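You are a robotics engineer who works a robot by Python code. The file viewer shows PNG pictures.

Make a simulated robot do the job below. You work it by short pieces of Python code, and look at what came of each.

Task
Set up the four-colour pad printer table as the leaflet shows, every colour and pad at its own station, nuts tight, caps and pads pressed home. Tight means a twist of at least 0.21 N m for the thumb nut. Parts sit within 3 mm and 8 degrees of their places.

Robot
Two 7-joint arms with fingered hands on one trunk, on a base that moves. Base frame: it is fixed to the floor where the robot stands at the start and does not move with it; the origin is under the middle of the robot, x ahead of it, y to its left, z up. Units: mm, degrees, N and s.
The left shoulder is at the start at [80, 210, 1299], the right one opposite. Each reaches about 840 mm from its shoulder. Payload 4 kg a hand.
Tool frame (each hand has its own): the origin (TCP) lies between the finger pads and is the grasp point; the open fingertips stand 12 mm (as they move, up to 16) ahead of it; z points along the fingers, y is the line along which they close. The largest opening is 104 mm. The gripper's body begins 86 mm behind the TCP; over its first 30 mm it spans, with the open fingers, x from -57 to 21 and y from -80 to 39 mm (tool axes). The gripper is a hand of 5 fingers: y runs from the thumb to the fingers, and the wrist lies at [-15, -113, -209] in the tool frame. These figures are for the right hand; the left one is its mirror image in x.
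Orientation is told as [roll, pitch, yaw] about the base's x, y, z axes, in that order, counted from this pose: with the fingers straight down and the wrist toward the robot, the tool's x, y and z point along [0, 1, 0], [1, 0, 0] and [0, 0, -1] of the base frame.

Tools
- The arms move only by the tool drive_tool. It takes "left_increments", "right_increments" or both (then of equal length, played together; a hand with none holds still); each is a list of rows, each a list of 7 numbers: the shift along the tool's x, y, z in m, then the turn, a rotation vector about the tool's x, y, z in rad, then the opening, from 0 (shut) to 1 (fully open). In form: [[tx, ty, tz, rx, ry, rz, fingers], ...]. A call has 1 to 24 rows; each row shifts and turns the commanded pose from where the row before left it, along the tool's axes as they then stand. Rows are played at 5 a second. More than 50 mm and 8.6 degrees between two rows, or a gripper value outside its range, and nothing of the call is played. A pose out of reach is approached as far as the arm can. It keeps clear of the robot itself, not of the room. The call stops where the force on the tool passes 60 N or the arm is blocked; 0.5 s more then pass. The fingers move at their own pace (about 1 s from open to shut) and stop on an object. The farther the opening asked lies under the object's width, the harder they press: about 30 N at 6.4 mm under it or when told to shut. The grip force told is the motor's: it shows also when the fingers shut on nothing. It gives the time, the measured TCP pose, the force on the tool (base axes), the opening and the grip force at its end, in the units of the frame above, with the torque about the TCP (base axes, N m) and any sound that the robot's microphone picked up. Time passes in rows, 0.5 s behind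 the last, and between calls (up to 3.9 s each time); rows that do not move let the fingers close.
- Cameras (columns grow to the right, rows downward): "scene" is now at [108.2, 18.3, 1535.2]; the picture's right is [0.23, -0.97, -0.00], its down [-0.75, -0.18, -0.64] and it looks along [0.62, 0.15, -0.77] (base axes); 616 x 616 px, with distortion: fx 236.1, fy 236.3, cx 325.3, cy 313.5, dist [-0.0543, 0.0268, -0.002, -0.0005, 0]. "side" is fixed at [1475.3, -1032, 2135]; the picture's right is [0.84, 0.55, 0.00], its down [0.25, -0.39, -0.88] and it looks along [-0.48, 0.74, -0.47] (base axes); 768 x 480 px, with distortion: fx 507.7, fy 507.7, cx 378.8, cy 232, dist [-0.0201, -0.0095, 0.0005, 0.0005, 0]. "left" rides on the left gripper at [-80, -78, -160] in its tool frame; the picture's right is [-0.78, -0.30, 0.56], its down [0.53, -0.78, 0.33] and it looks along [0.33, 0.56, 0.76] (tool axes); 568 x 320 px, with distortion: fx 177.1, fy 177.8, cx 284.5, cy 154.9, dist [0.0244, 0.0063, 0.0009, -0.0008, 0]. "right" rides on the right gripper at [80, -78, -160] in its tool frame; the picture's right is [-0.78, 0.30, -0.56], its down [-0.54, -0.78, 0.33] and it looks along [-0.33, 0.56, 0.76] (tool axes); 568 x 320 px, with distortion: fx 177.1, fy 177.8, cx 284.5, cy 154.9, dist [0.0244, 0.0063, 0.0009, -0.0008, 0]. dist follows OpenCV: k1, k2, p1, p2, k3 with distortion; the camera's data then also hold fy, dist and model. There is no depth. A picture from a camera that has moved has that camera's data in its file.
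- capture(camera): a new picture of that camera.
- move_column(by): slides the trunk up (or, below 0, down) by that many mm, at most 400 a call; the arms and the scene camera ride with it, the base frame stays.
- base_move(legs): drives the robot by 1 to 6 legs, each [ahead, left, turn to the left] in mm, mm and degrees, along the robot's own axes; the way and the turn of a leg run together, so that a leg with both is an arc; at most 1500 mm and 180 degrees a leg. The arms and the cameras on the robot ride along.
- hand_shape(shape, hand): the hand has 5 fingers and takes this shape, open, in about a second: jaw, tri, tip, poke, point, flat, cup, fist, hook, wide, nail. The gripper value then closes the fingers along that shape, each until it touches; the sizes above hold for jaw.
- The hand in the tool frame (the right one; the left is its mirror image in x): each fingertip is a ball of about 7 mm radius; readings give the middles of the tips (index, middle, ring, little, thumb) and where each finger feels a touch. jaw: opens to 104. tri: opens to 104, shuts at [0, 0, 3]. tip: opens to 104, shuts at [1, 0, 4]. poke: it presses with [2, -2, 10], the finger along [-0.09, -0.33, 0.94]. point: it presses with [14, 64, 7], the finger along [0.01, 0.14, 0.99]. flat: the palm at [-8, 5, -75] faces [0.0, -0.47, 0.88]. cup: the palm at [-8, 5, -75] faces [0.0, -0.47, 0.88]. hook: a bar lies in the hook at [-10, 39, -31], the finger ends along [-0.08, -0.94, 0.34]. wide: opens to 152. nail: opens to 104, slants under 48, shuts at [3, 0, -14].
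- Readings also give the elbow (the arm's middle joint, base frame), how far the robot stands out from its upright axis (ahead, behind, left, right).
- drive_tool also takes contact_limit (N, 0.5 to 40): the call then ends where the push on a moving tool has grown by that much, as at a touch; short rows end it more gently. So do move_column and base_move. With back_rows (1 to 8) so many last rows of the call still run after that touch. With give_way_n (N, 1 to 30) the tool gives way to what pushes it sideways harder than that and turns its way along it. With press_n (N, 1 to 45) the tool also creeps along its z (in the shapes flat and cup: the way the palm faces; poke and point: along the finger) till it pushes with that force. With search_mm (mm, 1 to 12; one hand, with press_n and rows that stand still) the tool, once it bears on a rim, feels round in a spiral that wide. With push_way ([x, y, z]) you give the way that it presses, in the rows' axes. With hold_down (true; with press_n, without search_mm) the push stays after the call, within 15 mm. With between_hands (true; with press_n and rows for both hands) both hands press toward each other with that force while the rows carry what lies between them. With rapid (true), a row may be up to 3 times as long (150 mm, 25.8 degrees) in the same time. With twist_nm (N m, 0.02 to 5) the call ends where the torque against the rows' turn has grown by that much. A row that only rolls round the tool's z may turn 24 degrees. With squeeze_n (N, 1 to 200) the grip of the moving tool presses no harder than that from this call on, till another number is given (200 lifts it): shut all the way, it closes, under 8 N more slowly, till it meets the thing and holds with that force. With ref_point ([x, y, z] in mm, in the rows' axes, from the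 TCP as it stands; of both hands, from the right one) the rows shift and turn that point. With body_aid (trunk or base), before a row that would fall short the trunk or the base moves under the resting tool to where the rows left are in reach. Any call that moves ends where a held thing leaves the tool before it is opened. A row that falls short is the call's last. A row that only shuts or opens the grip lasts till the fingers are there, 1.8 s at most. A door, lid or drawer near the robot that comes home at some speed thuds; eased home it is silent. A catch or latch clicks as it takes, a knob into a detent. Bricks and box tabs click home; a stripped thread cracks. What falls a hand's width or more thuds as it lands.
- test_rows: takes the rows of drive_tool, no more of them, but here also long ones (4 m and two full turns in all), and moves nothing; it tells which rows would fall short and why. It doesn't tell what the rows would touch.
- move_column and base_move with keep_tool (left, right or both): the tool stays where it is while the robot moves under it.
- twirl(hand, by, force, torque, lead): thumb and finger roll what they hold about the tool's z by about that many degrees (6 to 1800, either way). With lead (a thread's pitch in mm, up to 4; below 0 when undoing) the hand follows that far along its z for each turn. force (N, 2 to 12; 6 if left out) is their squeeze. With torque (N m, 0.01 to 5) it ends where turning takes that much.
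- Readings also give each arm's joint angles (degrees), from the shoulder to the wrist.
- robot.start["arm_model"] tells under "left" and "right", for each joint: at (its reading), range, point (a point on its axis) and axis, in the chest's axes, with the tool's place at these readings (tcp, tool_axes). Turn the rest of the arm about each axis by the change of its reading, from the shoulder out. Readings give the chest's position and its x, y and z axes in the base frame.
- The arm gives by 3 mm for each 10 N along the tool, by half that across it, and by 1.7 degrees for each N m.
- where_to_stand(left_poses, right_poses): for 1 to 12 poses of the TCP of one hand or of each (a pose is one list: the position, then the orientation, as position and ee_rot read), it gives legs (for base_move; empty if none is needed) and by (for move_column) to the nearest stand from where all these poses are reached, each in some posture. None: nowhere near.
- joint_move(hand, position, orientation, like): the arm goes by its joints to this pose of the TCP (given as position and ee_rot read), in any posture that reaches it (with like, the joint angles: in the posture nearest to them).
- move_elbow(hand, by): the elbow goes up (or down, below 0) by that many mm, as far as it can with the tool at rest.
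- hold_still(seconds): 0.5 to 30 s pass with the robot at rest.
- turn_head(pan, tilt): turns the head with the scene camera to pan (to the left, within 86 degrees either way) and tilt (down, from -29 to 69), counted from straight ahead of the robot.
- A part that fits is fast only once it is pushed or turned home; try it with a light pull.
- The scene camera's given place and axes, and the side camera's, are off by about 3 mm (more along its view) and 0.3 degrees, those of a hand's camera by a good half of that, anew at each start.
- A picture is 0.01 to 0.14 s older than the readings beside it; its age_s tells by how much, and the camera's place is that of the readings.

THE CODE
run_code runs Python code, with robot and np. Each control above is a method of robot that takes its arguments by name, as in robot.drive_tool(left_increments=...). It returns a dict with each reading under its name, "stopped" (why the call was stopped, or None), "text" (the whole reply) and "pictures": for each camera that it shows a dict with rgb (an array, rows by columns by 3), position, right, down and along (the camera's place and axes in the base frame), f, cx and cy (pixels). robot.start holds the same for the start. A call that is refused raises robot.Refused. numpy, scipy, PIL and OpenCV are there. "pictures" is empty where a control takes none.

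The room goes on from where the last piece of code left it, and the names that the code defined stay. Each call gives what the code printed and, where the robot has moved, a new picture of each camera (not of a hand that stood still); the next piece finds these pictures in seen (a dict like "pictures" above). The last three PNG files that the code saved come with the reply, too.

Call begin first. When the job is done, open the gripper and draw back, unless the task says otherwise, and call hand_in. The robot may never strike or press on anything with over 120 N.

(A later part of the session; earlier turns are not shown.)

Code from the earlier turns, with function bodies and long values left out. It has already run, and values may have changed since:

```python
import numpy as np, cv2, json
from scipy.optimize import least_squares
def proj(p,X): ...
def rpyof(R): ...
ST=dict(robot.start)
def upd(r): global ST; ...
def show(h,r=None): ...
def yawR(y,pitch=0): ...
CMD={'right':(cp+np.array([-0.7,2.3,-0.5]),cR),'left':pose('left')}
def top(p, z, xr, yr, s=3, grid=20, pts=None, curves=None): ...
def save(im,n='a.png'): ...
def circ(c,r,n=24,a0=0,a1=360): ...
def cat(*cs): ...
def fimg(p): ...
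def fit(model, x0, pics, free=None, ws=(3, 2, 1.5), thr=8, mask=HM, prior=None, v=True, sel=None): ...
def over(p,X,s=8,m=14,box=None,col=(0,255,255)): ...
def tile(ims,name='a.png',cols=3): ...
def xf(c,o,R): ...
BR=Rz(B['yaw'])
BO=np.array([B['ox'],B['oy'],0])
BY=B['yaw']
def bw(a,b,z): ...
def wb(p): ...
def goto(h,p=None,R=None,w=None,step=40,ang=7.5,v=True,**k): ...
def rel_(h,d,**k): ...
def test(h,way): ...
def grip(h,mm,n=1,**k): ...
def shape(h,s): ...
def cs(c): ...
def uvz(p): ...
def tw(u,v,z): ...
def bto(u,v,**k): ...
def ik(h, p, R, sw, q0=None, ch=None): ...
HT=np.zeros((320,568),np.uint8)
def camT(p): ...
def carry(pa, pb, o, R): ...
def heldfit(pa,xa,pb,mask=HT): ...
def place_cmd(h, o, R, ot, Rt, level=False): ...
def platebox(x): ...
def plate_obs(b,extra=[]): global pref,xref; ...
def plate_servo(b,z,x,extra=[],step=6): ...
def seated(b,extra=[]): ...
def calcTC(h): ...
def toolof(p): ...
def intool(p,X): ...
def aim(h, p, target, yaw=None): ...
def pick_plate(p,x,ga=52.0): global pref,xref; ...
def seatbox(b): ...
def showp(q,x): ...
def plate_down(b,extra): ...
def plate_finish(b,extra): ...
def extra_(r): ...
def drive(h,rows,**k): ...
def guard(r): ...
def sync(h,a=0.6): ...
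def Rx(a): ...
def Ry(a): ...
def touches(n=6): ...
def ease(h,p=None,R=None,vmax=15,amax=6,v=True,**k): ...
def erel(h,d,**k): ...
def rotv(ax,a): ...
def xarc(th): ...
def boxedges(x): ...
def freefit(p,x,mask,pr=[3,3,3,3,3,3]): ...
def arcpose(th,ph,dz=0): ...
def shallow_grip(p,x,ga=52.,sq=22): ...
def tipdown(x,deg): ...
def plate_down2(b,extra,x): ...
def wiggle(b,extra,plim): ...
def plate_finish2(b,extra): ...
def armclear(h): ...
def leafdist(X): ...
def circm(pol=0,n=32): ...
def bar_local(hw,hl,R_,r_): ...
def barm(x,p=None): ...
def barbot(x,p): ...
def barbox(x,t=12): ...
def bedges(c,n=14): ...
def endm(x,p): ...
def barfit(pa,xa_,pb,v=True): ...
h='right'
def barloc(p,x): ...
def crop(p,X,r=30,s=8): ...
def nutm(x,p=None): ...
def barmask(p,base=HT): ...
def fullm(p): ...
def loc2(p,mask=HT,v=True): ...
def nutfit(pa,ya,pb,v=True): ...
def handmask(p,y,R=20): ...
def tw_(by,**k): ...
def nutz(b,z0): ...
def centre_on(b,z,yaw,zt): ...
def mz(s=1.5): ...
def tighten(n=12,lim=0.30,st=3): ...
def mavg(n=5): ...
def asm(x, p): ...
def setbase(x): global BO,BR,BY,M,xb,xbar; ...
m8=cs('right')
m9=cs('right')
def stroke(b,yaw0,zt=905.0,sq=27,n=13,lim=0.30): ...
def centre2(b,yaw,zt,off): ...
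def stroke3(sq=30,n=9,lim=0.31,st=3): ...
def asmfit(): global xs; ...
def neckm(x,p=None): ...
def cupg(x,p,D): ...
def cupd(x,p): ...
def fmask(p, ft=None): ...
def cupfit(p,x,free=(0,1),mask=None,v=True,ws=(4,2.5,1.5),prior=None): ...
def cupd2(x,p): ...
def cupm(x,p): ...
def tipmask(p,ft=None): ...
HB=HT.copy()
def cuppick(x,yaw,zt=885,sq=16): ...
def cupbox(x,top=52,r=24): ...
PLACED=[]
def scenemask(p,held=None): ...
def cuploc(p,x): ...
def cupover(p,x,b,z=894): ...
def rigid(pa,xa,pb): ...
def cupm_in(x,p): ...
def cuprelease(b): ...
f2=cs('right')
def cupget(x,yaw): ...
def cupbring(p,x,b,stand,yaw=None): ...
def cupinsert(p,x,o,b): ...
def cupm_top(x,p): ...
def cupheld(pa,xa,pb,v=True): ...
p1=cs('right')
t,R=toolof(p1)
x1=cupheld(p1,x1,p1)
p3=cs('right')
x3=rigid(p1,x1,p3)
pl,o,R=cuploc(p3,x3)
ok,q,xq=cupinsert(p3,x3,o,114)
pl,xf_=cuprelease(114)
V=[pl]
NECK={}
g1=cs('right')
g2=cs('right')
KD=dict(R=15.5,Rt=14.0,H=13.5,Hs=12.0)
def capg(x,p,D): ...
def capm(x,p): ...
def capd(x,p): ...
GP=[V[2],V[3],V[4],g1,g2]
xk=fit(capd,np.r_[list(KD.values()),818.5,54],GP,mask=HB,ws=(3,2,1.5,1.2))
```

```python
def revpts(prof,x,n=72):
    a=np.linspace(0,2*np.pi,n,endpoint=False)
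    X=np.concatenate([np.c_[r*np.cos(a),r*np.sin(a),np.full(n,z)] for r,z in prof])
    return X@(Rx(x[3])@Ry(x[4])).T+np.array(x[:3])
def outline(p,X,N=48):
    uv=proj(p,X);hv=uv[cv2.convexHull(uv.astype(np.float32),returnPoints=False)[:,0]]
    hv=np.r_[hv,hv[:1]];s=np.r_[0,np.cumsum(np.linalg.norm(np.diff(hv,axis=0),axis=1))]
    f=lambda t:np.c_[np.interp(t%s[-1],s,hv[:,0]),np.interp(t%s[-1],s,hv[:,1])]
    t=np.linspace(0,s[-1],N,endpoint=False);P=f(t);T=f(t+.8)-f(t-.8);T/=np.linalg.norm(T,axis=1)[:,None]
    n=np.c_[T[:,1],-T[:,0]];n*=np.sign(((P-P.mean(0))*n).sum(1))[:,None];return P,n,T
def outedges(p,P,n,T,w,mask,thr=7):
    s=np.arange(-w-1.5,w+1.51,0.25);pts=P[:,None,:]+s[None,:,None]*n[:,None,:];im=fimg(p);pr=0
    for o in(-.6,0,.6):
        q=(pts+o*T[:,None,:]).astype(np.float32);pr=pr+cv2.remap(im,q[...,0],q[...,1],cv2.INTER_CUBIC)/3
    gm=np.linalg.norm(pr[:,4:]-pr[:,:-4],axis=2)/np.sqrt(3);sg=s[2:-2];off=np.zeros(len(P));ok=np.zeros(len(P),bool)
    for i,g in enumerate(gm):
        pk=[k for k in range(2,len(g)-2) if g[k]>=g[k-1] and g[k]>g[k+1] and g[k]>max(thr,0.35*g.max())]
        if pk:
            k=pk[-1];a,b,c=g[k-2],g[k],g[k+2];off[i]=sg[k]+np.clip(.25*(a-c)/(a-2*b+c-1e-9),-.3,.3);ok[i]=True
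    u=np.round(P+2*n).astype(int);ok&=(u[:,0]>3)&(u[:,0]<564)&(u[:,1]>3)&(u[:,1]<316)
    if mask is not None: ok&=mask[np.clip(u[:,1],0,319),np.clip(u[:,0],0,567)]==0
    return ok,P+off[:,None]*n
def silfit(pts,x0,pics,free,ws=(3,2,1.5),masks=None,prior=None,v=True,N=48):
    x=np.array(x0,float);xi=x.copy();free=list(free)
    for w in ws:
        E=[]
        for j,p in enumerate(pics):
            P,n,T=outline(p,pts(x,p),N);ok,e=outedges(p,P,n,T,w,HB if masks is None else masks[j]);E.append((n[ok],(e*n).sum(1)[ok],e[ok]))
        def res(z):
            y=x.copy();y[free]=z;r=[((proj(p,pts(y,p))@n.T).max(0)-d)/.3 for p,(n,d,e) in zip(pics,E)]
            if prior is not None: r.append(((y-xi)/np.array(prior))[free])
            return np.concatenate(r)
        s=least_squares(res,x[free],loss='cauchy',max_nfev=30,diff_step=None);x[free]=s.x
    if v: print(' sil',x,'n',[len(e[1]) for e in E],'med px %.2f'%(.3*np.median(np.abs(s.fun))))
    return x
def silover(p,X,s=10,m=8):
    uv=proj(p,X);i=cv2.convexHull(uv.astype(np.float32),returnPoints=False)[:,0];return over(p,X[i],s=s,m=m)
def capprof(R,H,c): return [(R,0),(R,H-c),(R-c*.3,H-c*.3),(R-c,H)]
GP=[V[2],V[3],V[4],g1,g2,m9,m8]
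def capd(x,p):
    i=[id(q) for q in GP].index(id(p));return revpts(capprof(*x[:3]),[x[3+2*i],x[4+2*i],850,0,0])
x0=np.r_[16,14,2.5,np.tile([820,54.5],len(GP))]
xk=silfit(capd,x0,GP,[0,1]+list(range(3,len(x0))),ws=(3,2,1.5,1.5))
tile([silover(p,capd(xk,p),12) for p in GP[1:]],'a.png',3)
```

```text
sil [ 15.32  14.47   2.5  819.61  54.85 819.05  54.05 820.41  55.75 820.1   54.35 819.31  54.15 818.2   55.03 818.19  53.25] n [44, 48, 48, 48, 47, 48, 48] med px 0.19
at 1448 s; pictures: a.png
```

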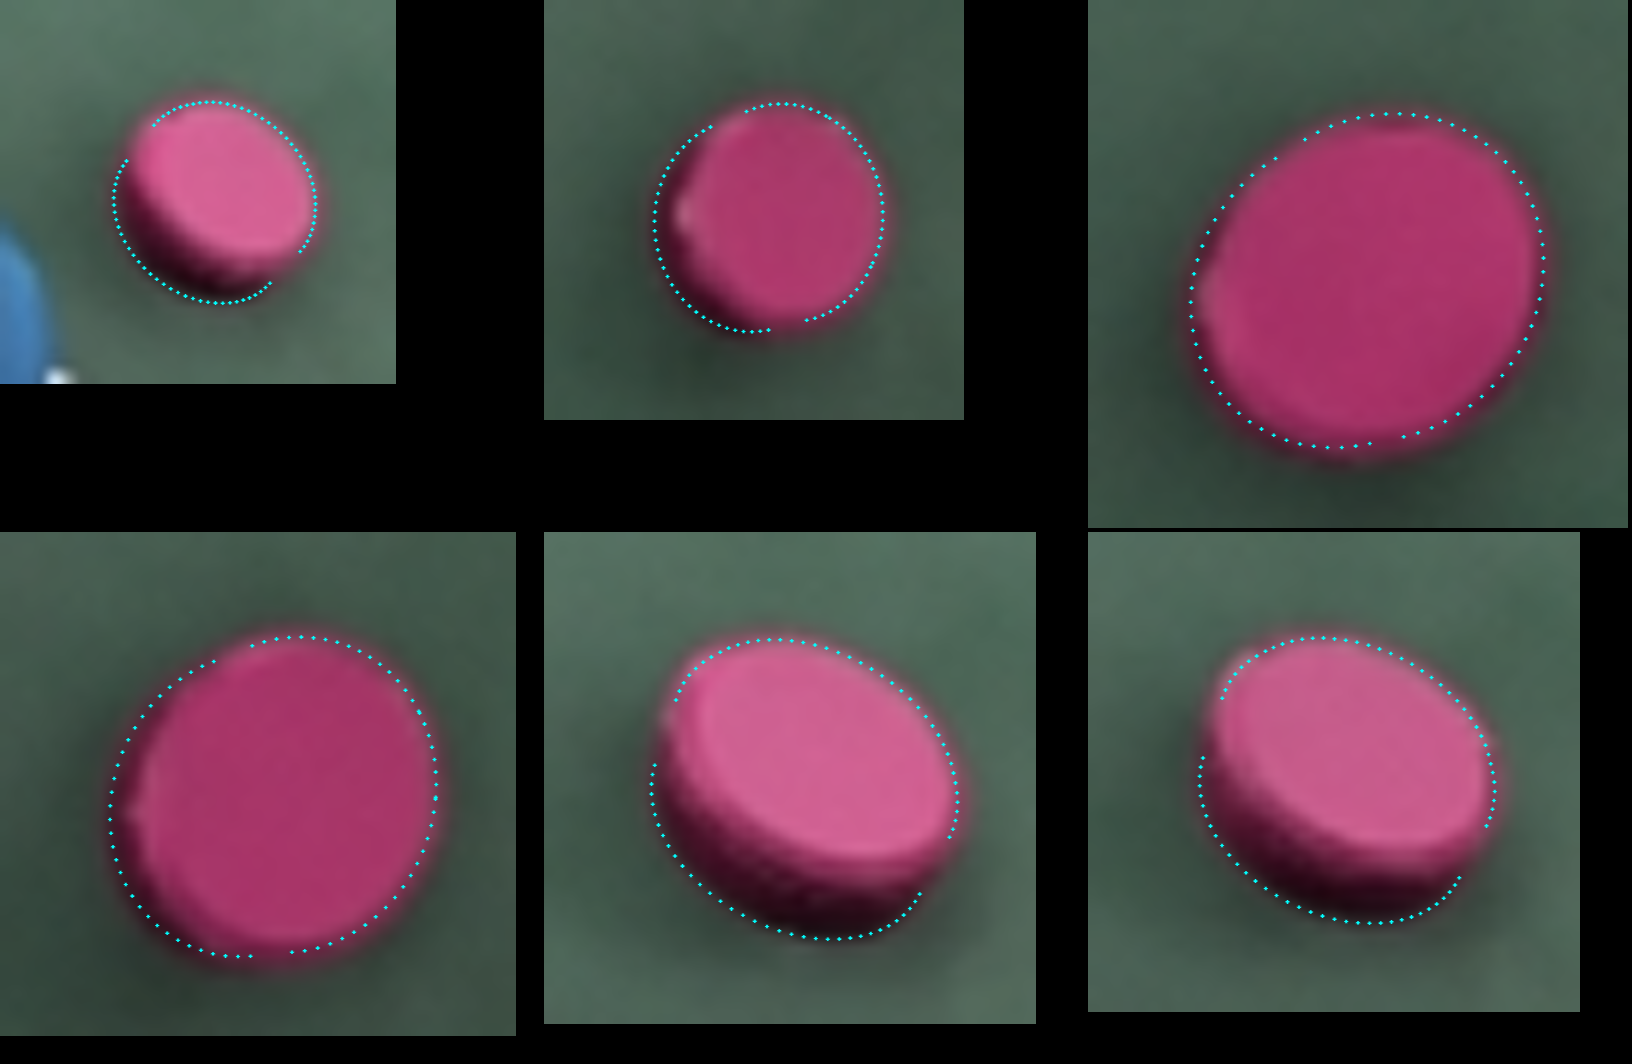

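```python
KP=capprof(15.3,14.4,2.5)
def capp(x,p): return revpts(KP,x)
def capfit(p,x,free=(0,1),ws=(3,2,1.5),v=False,prior=None): return silfit(capp,x,[p],free,ws=ws,masks=[tipmask(p)],v=v,prior=prior)
def capaim(x,yaw,ws=(4,2.5,1.5)):
    goto(h,[x[0],x[1],890],yawR(yaw),w=46/104,step=12,v=False)
    p=cs('right');x=capfit(p,x,ws=ws,v=True)
    pt,Rt=aim(h,p,[x[0],x[1],867],yaw);guard(goto(h,pt+Rt@[0,.8,0],Rt,step=5,contact_limit=4,v=False))
    p=cs('right');x=capfit(p,x);print(' cap',x[:2],intool(p,x[:3]))
    pt,Rt=aim(h,p,[x[0],x[1],866],yaw);goto(h,pt+Rt@[0,.8,0],Rt,v=False)
    r=rel_(h,[0,0,-7],step=0.7,contact_limit=3)
    rel_(h,[0,0,0.7],v=False)
    p=cs('right');x=capfit(p,x);print(' cap',x[:2],intool(p,x[:3]))
    return p,x
def capgrab(x,sq=14):
    r=grip(h,0,n=3,squeeze_n=sq);show(h,r);print(r['right_fingertips'],r.get('right_touch'))
    assert 18<r['right_width']<32
    pa=cs('right');xa=capfit(pa,x,v=True);print(' in tool',intool(pa,xa[:3]))
    erel(h,[0,0,28],vmax=9,v=False)
    pb=cs('right');xr=rigid(pa,xa,pb);xb_=capfit(pb,xr,ws=(2,1.5),v=True);print(' in tool',intool(pb,xb_[:3]),ST['right_width'],ST['right_grip_force'])
    tile([silover(pa,capp(xa,pa),10,14),silover(pb,capp(xb_,pb),10,14)],'a.png',2)
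    return pb,xb_
x=np.array([819.3,54.4,850,0,0])
print(test(h,[(np.array([x[0],x[1],945.]),yawR(62),None),(np.array([x[0],x[1],861.]),yawR(62),None)])['text'][:150])
goto(h,[850,54,950],v=False)
r=goto(h,[x[0],x[1],950],yawR(62),w=46/104)
p,x=capaim(x,62)
save(silover(p,capp(x,p),8,25),'a.png')
```

```text
every row is in reach
right fingertips at the last pose, as now bent (base frame): [[828.0, 91.0, 856.0], [844.0, 82.0, 856.0], [838.0, 37.0, 915.0], [847.0, 30.0, 922.0], [802.0, 22.0, 857.0]]
every row is in reach
right fingertips at the last pose, as now bent (base frame): [[828.0, 91.0, 856.0], [844.0, 82.0, 856.0], [838.0, 37.0, 915.0], 
right p [821.0, 53.6, 949.8] rot [0.1, 0.0, 61.8] F [0.1, -0.1, -0.6] M [0.0, -0.03, 0.0] w 46.0 g 0.1 stop: None
    meas-cmd [ 1.7 -0.8 -0.2] [ 0.05  0.09 -0.2 ] q [53.4, 71.7, -96.2, 74.4, 98.0, -49.1, -42.0] elb [532.4, -225.6, 1208.9]
 sil [817.56  53.28 850.     0.     0.  ] n [47] med px 0.13
 cap [817.01  53.54] [-0.34 -1.01 16.18]
right p [819.1, 54.0, 862.0] rot [0.2, 0.0, 62.2] F [0.5, 0.8, 1.6] M [0.02, 0.04, -0.02] w 46.1 g 0.0 stop: None
    meas-cmd [ 0.95 -0.99 -0.34] [0.09 0.18 0.01] q [50.3, 61.7, -98.4, 63.8, 97.5, -43.8, -52.5] elb [531.0, -198.7, 1162.5]
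 cap [818.62  54.85] [-0.26 -1.83 11.34]
at 1461 s; pictures: scene, right, side, a.png
```

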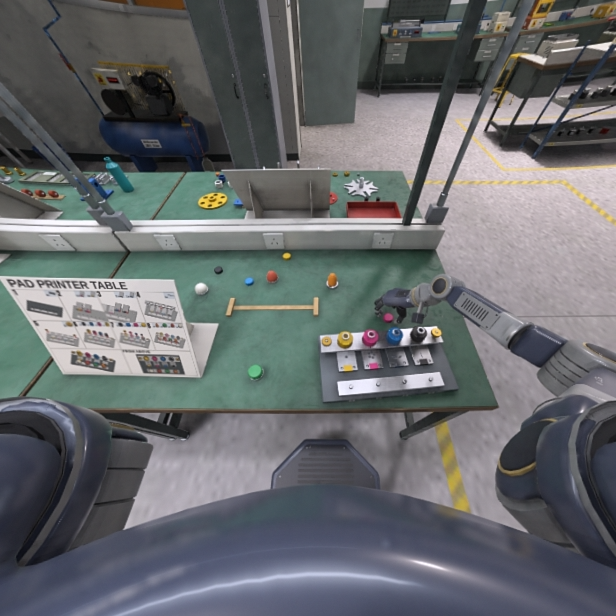

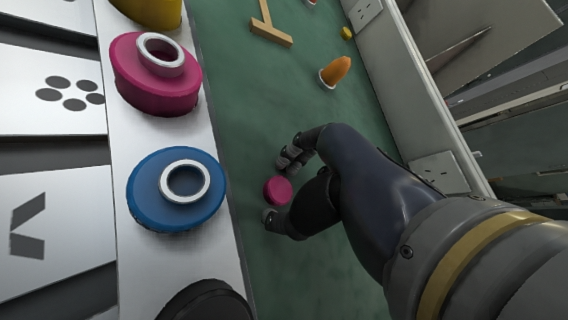

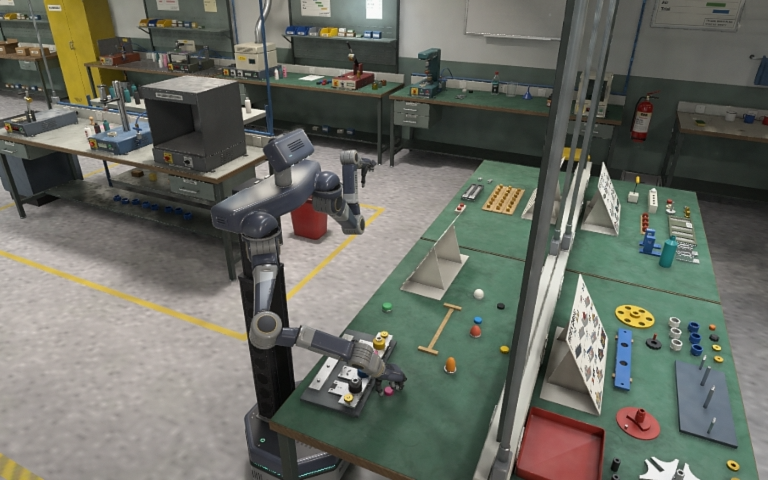

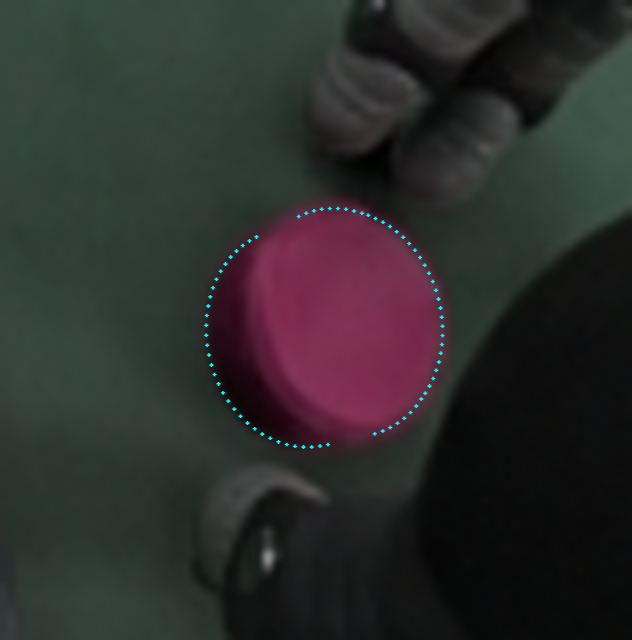

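```python
rel_(h,[0,0,0.7],v=False)
pH,xH=capgrab(x)
def capbox(x,r=17): return np.r_[circ([0,0,0],r,16)[0],circ([0,0,15],r,16)[0]]@(Rx(x[3])@Ry(x[4])).T+x[:3]
def caploc(p,x):
    pl=loc2(p,scenemask(p,capbox(x)));o,R=carry(p,pl,x[:3],Rx(x[3])@Ry(x[4]))
    print(' cap foot',wb(o),'axis',BR.T@R[:,2]);return pl,o,R
def capbring(p,x,b,stand=None,yaw=None):
    yaw=BY if yaw is None else yaw
    cp,cR=CMD[h];ease(h,[cp[0],cp[1],975],vmax=18,v=False)
    if stand is not None: guard(bto(*stand))
    N=NECK[b]
    ease(h,bw(N[0],N[1],975),yawR(yaw),vmax=24,v=False)
    p1=cs('right');x1=rigid(p,x,p1);pl,o,R=caploc(p1,x1)
    ease(h,CMD[h][0]+bw(N[0],N[1],938)-o,vmax=8)
    p2=cs('right');x2=rigid(p,x,p2);pl,o,R=caploc(p2,x2)
    ease(h,CMD[h][0]+bw(N[0],N[1],930.5)-o,vmax=3,v=False)
    p3=cs('right');x3=rigid(p,x,p3);pl,o,R=caploc(p3,x3)
    tile([silover(p1,capp(x1,p1),10,16),silover(p3,capp(x3,p3),10,16)],'b.png',2)
    return p3,x3,o
p3,x3,o=capbring(pH,xH,38)
```

```text
right p [818.6, 55.7, 862.4] rot [0.2, 0.1, 62.2] F [0.1, -0.5, 0.7] M [0.05, -0.04, -0.01] w 25.3 g 13.5 stop: None
[[9.0, 19.4, 3.9], [-9.6, 19.4, 4.3], [-25.4, -6.5, -59.6], [-36.4, -7.3, -65.7], [0.6, -20.1, 3.3]] [[6.7, 15.1, 3.9], [-7.7, 15.1, 4.4], None, None, [-0.3, -14.3, 3.3]]
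 sil [819.17  56.58 850.     0.     0.  ] n [23] med px 0.11
 in tool [ 0.15  0.38 11.77]
 sil [818.78  53.42 877.85   0.11   0.01] n [21] med px 0.18
 in tool [-0.07 -0.04 11.77] 23.9 14.5
 loc [-0.04 -0.76 -0.03 -0.06  0.01 -0.06] n 138 med 0.17
 cap foot [ 79.12  37.47 962.63] axis [-0.  0.  1.]
right p [705.2, 120.7, 948.6] rot [-0.1, -0.1, 12.4] F [-0.2, 0.2, -0.2] M [-0.01, -0.01, 0.02] w 23.9 g 14.1 stop: None
    meas-cmd [ 1.38  0.13 -1.77] [-0.08 -0.12 -0.08] q [53.3, 63.5, -108.5, 113.6, 23.9, -69.1, 68.8] elb [522.6, -214.5, 1170.3]
 loc [ 0.91 -1.61  0.33  0.02  0.02 -0.01] n 129 med 0.15
 cap foot [ 76.69  37.3  937.06] axis [-0.  0.  1.]
 loc [ 0.78 -0.79  0.11 -0.06  0.08 -0.02] n 119 med 0.12
 cap foot [ 77.66  38.2  930.28] axis [-0.    0.01  1.  ]
at 1476 s; pictures: scene, right, side, a.png, b.png
```

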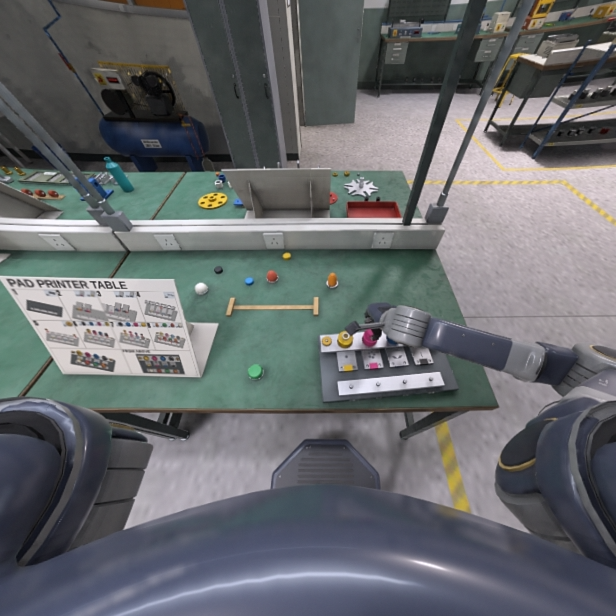

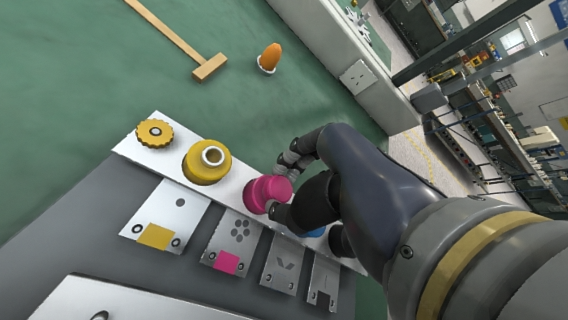

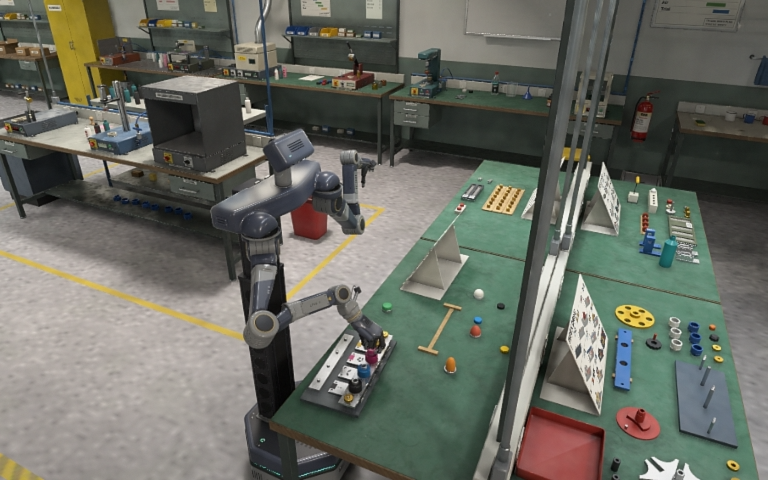

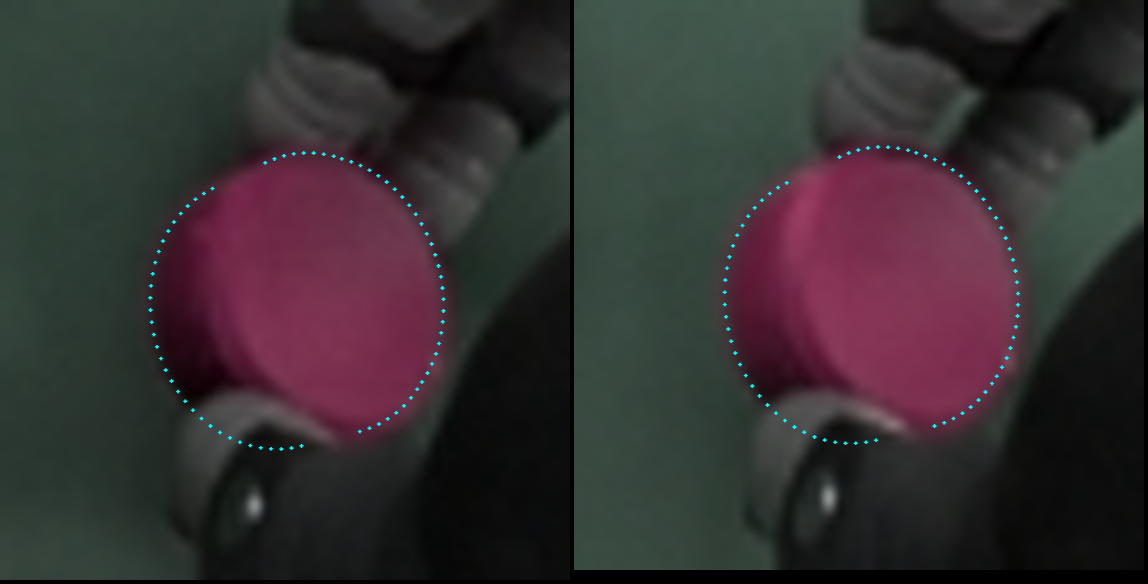

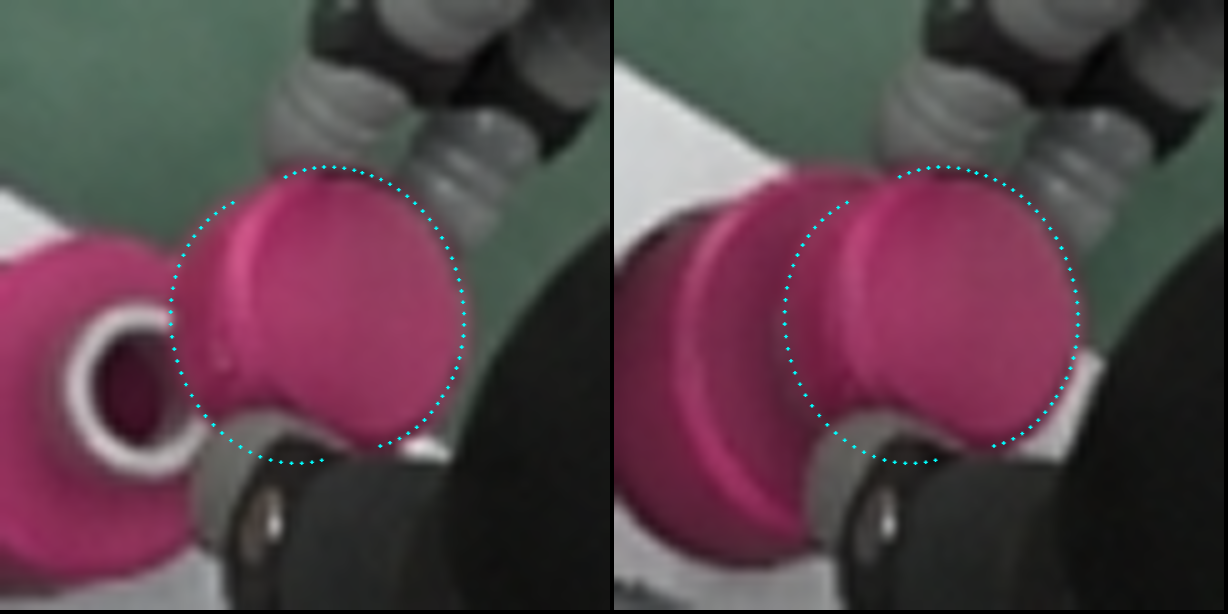

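```python
rel_(h,BR@[-0.3,-0.3,0],v=False)
r=rel_(h,[0,0,-16],step=0.9,contact_limit=4)
p4=cs('right');x4=rigid(pH,xH,p4);pl,o,R=caploc(p4,x4)
r=upd(robot.hold_still(seconds=0.8));print(r['right_mean force'],r.get('right_touch'),extra_(r))
save(silover(p4,capp(x4,p4),10,20),'a.png')
```

```text
>> ['heard: snap']
right p [704.6, 119.8, 931.6] rot [-0.1, -0.2, 12.4] F [-0.9, 1.1, -0.4] M [0.0, -0.04, -0.01] w 22.9 g 14.2 stop: stopped in row 16 (right hand): the force on the tool changed by as much as was asked; the commanded pose now lies on the row's line, as far along as the tool got
    meas-cmd [ 0.6  -1.06  0.01] [-0.05 -0.22 -0.08] q [53.7, 61.4, -110.5, 111.7, 21.2, -67.3, 69.1] elb [519.8, -207.9, 1161.6]
 loc [-0.08 -1.65  0.34  0.12 -0.01  0.01] n 116 med 0.13
 cap foot [ 77.3   38.42 920.  ] axis [-0.  0.  1.]
[0.18, 0.36, 0.06] [[5.9, 13.5, 4.4], [-6.3, 14.5, 5.0], None, None, [-1.6, -16.7, 2.2]] []
at 1484 s; pictures: scene, right, side, a.png
```

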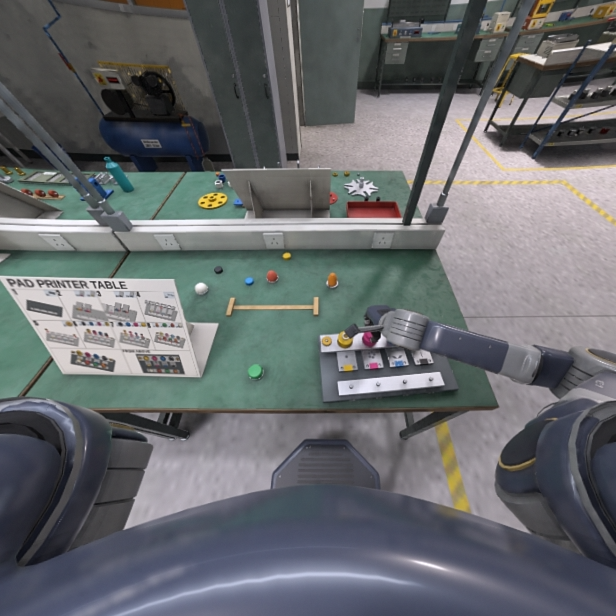

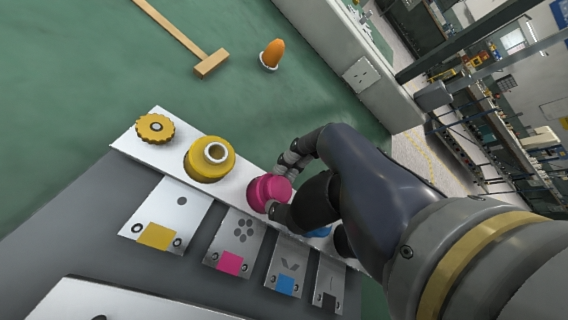

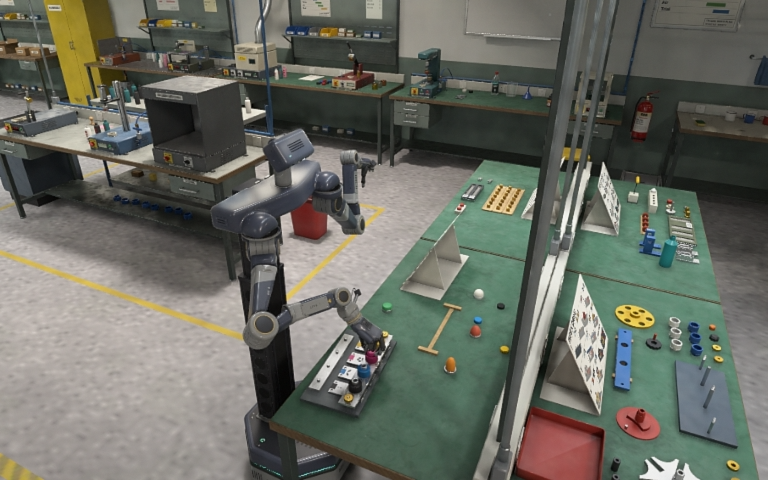

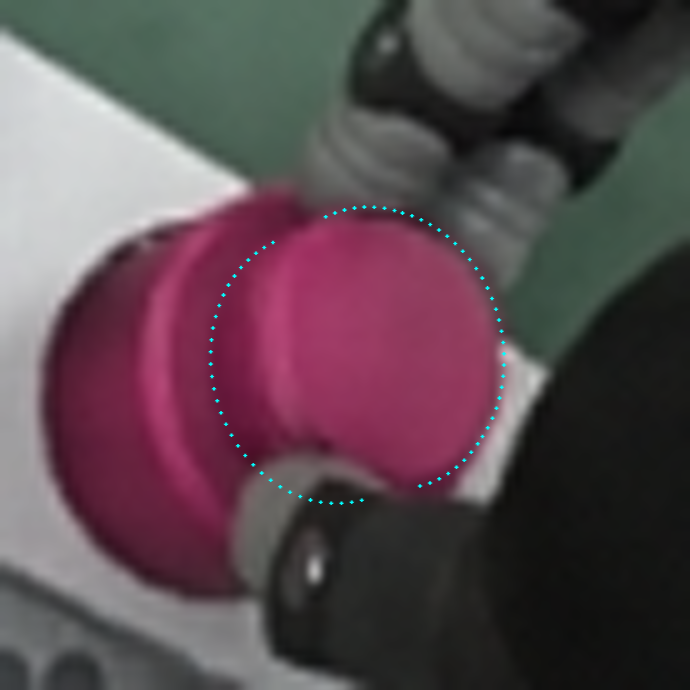

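```python
def press(a,b,ztop,fmax=20,tipz=10.5,extra=16):
    p=cs('right');pl=loc2(p,scenemask(p,capbox(np.r_[bw(a,b,ztop-14),0,0])),v=False)
    t,R=toolof(pl);goto(h,CMD[h][0]+bw(a,b,ztop+tipz+4)-t,step=6,v=False)
    r=rel_(h,[0,0,-9],step=0.8,contact_limit=3,v=False);z0=r['right_position'][2]
    print(' touch at',z0,r['right_force'],r.get('right_touch'))
    for i in range(extra//2):
        r=rel_(h,[0,0,-2],step=1,v=False,chk=False);ft=r['right_fingertips']
        print('  z',r['right_position'][2],'F',r['right_force'],'tips',ft[0],ft[1],ft[4])
        if r['right_force'][2]>fmax: break
    r=rel_(h,[0,0,(i+1)*2+4],step=3,v=False,chk=False)
    r=rel_(h,[0,0,-9],step=0.8,contact_limit=3,v=False);print(' touch again at',r['right_position'][2])
    rel_(h,[0,0,22],step=8,v=False)
grip(h,44,n=1)
rel_(h,[0,0,28],step=8,v=False)
p5=cs('right');pl5=loc2(p5,scenemask(p5))
r=grip(h,0,n=2,squeeze_n=25)
press(NECK[38][0],NECK[38][1],934)
grip(h,46)
p6_=cs('right');pl6=loc2(p6_,scenemask(p6_))
tile([silover(p,capp(np.r_[bw(NECK[38][0],NECK[38][1],919),0,0],p),10,18) for p in (pl5,pl6)],'a.png',2)
```

```text
loc [ 0.35 -1.34  0.12 -0.    0.01 -0.  ] n 140 med 0.16
 touch at 943.1 [-0.3, 0.5, 0.2] None
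  z 942.9 F [0.4, -0.3, 2.7] tips [7.2, -0.3, 2.2] [-10.5, -7.7, -3.1] [-1.9, 10.1, -2.9]
  z 942.7 F [0.8, 0.2, 8.1] tips [7.2, -0.3, 2.2] [-10.5, -7.7, -3.1] [-1.9, 10.1, -2.9]
  z 944.1 F [1.0, -2.2, 11.8] tips [6.2, -2.5, 1.8] [-10.5, -7.7, -3.1] [-1.9, 10.1, -2.9]
  z 942.7 F [1.4, -1.1, 15.9] tips [5.8, -2.1, 1.1] [-10.5, -7.7, -3.1] [-0.7, 9.0, -3.5]
  z 942.7 F [2.5, -0.4, 17.8] tips [5.8, -2.1, 1.1] [-10.5, -7.7, -3.1] [-0.7, 9.0, -3.5]
  z 942.4 F [3.9, 0.2, 21.6] tips [6.5, -2.8, 1.0] [-10.5, -7.7, -3.1] [-0.7, 9.0, -3.5]
 touch again at 943.0
 loc [ 0.22 -1.51  0.58 -0.04  0.05 -0.02] n 146 med 0.14
at 1508 s; pictures: scene, right, side, a.png
```

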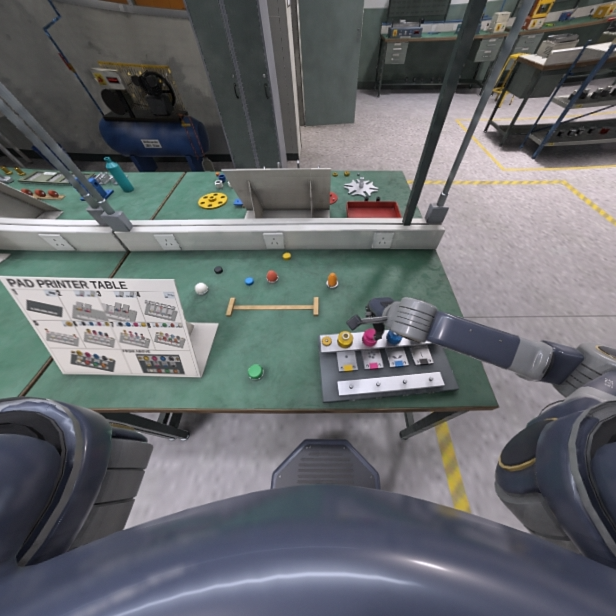

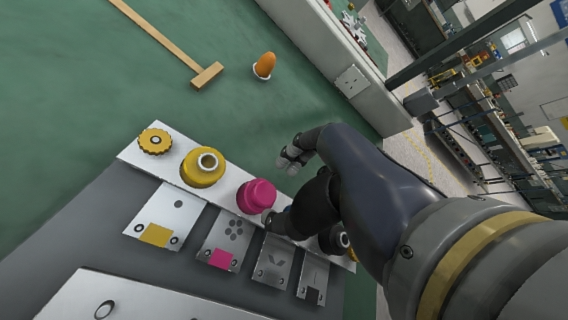

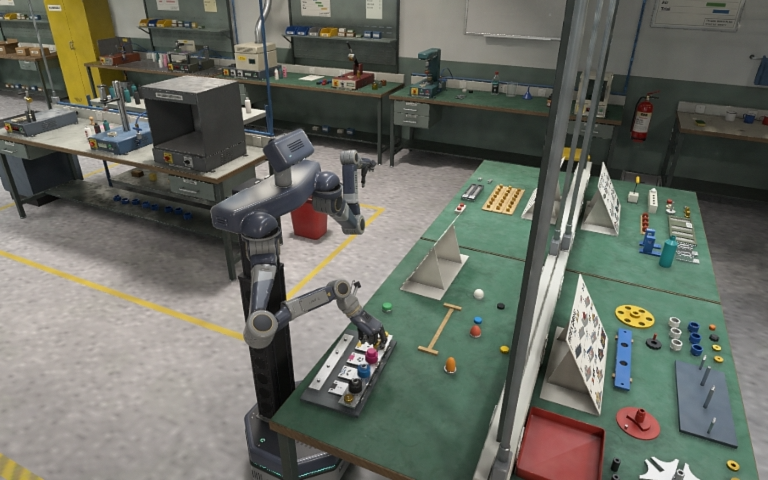

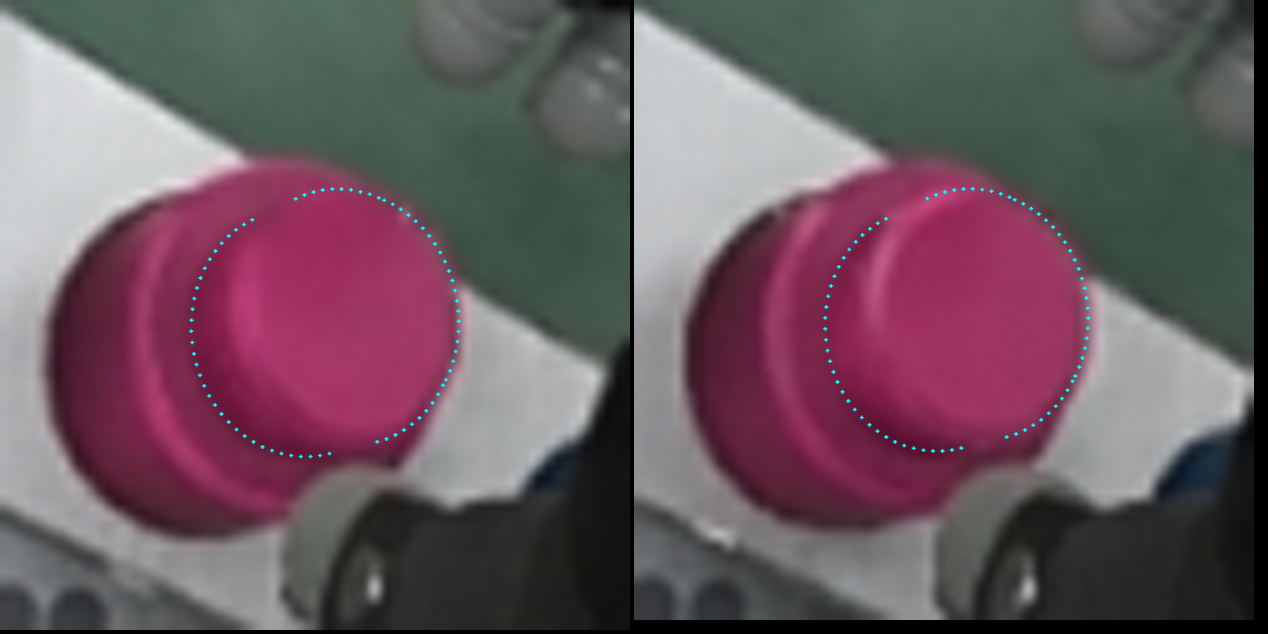

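```python
PLACED.append((capbox(np.r_[bw(NECK[38][0],38,919),0,0])-BO)@BR)
goto(h,[860,200,1000],yawR(15),v=False)
r=bto(-110,620)
print(ST['right_position'],ST['right_joint angles'],ST['right_elbow'],armclear(h))
r=goto(h,[1020,440,975],yawR(15));f3=cs('right');print(armclear(h))
r=goto(h,[1000,520,975],yawR(15));f4=cs('right');print(armclear(h))
CAP={'y':[1072,465],'b':[918.7,581],'k':[962.6,725]}
xy=silfit(capp,[1072,465,850,0,0],[f3,f2],[0,1],ws=(8,5,3,2),masks=[HT,HT]);print(uvz(xy[:3]))
save(top(f3,850,(1000,1200),(350,600),s=4,grid=20),'a.png')
save(top(f4,850,(1000,1200),(350,600),s=4,grid=20),'b.png')
```

```text
base [344.9, 412.3, 7.4] [-110.01  621.99] None
[962.9, 419.4, 996.6] [25.8, 71.9, -86.9, 77.3, 43.9, -63.1, 50.9] [715.1, 106.8, 1208.2] 309.87150841183484
right p [1021.1, 439.3, 977.3] rot [0.1, 0.0, 14.9] F [-0.2, -0.1, -0.2] M [0.01, 0.03, -0.01] w 45.8 g 0.0 stop: None
    meas-cmd [ 1.1 -0.7  2.3] [ 0.1   0.03 -0.1 ] q [15.6, 71.7, -83.5, 57.3, 47.4, -55.8, 42.2] elb [730.9, 154.0, 1204.2]
329.08689914751034
right p [1001.1, 520.1, 977.8] rot [0.0, 0.0, 14.9] F [-0.5, 0.6, 0.1] M [0.02, -0.01, 0.02] w 45.8 g 0.1 stop: None
    meas-cmd [1.1 0.1 2.8] [ 0.   0.  -0.1] q [3.1, 73.0, -83.2, 51.2, 45.0, -57.8, 49.8] elb [736.6, 214.4, 1210.8]
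261.60853881057056
 sil [1073.68  468.8   850.      0.      0.  ] n [43, 44] med px 0.23
[620.1  586.71 850.  ]
at 1517 s; pictures: scene, right, left, side, a.png, b.png
```

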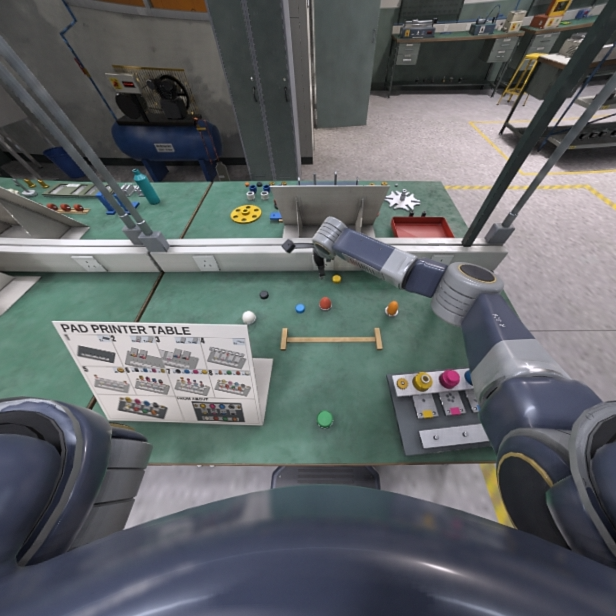

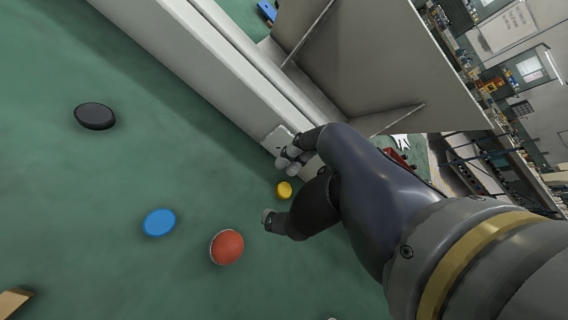

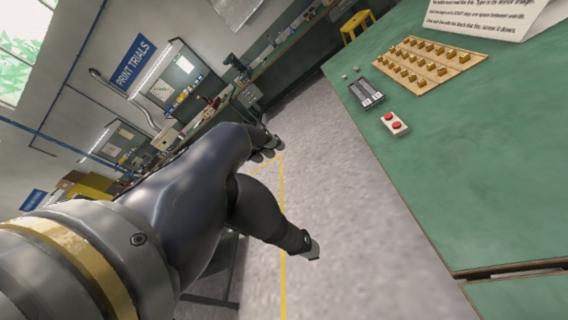

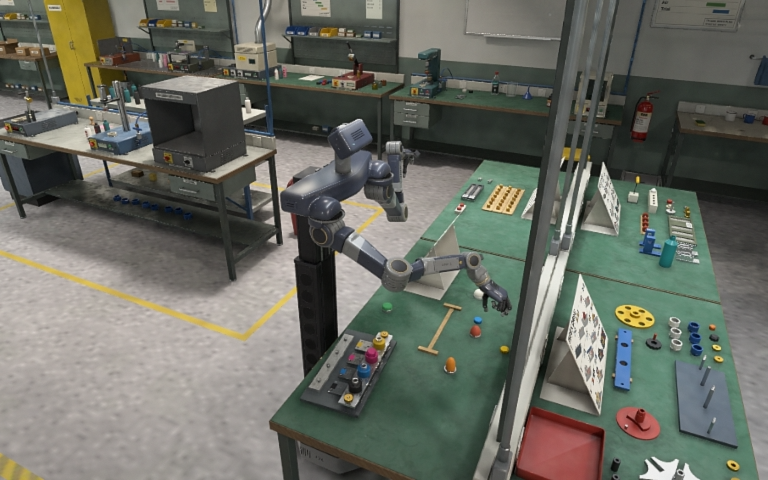

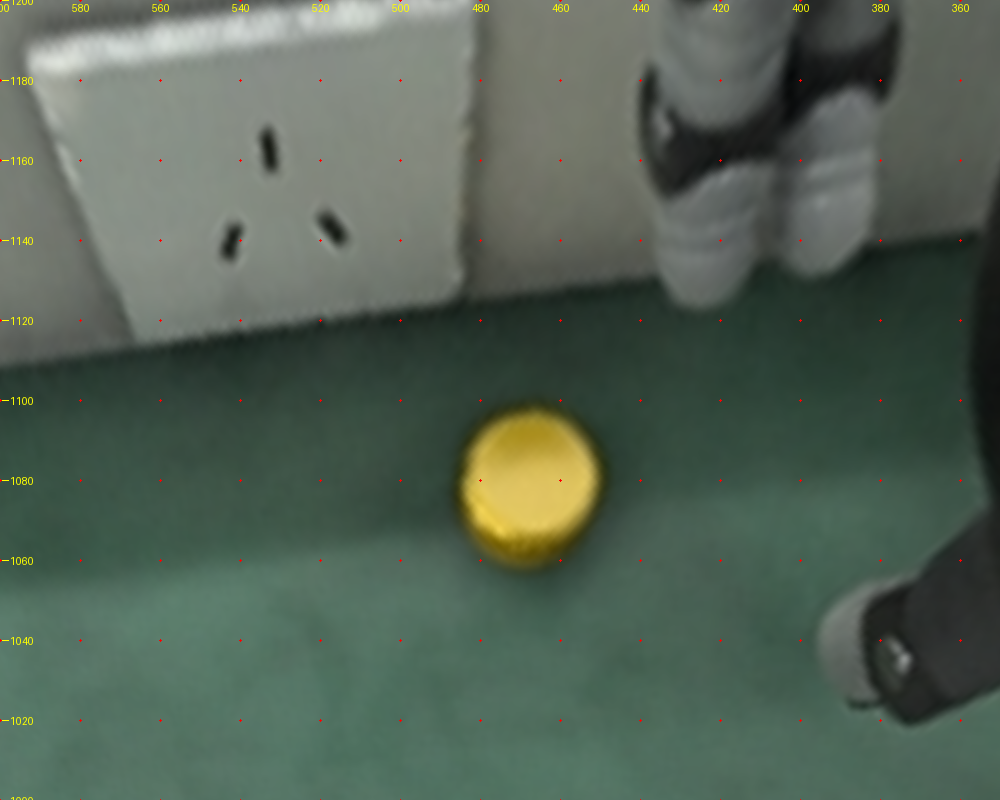

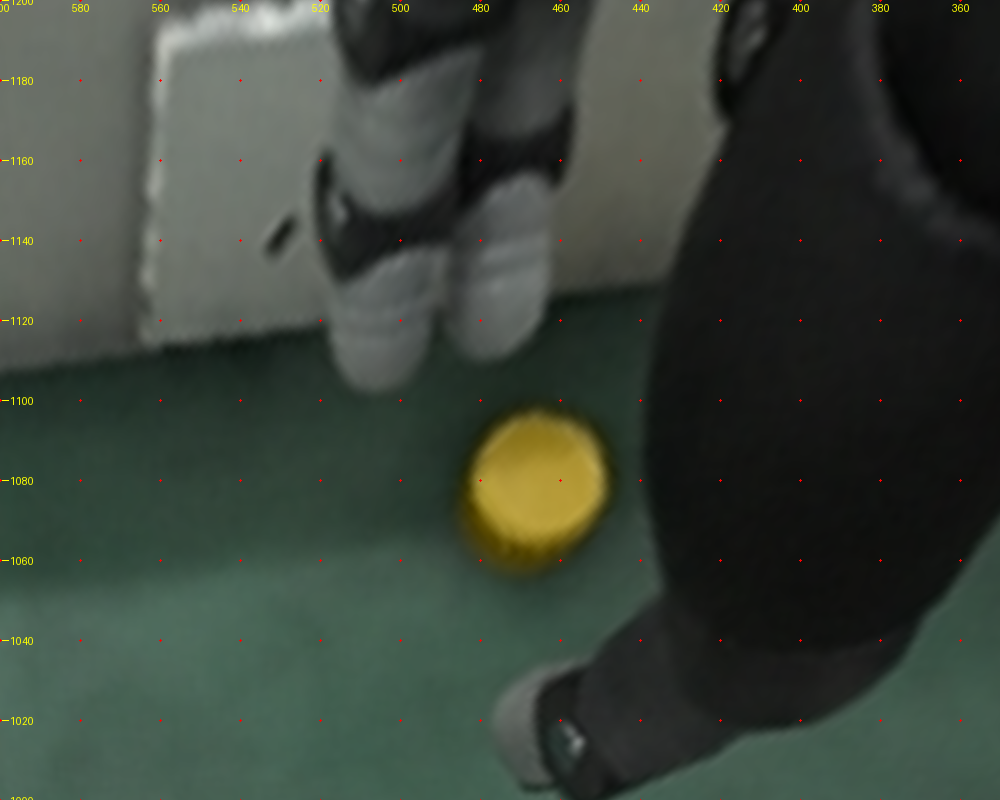

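```python
goto(h,[990,430,975],yawR(15),v=False)
shape(h,'tip')
Rl=yawR(72)@Ry(-20)
print(Rl[:,2],rpyof(Rl))
P=np.array([1073.5,468.8,858.3])-Rl@[0,0,4]
for sw in (40,60,80): q,e,m,el=ik(h,P,Rl,sw);print(sw,q.round(),round(e,1),round(m),el.round())
t=test(h,[(P+[-40,-5,100],Rl,44/104),(P+[-10,0,30],Rl,None),(P,Rl,None)])
# duct's top front edge, from two views
save(np.hstack([cv2.resize(p['rgb'][0:200,100:400],None,fx=3,fy=3) for p in (f3,f4)]),'a.png')
for p in (f3,f4):
    print([proj(p,tw(672,v,z)[None])[0].round() for v,z in((700,850),(700,930),(700,950),(700,970))])
```

```text
[ 0.33 -0.11 -0.94] [-20.   0.  72.]
40 [ -9.  66. -40.   2.  75. -34. -84.] 3.9 0 [ 712.  279. 1165.]
60 [ -9.  66. -61.   2.  95. -34. -84.] 3.9 0 [ 716.  275. 1171.]
80 [ -9.  67. -81.   2. 115. -34. -84.] 3.9 0 [ 720.  273. 1178.]
right hand would fall short: row 4 (row 4: joint 4 at its end (1 is at the shoulder); short by 5.0 mm and 0.0 degrees; the last pose is in reach with the trunk moved by -50.0 mm; with body_aid the robot looks for a place from which the rows are in reach)
right fingertips at the last pose, as now bent (base frame): [[1090.0, 524.0, 860.0], [1063.0, 467.0, 910.0], [1075.0, 460.0, 924.0], [1082.0, 457.0, 934.0], [1055.0, 412.0, 862.0]]
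[array([210., 108.]), array([224.,  78.]), array([228.,  68.]), array([233.,  57.])]
[array([250., 135.]), array([270., 114.]), array([277., 107.]), array([284., 100.])]
at 1522 s; pictures: scene, right, side, a.png
```

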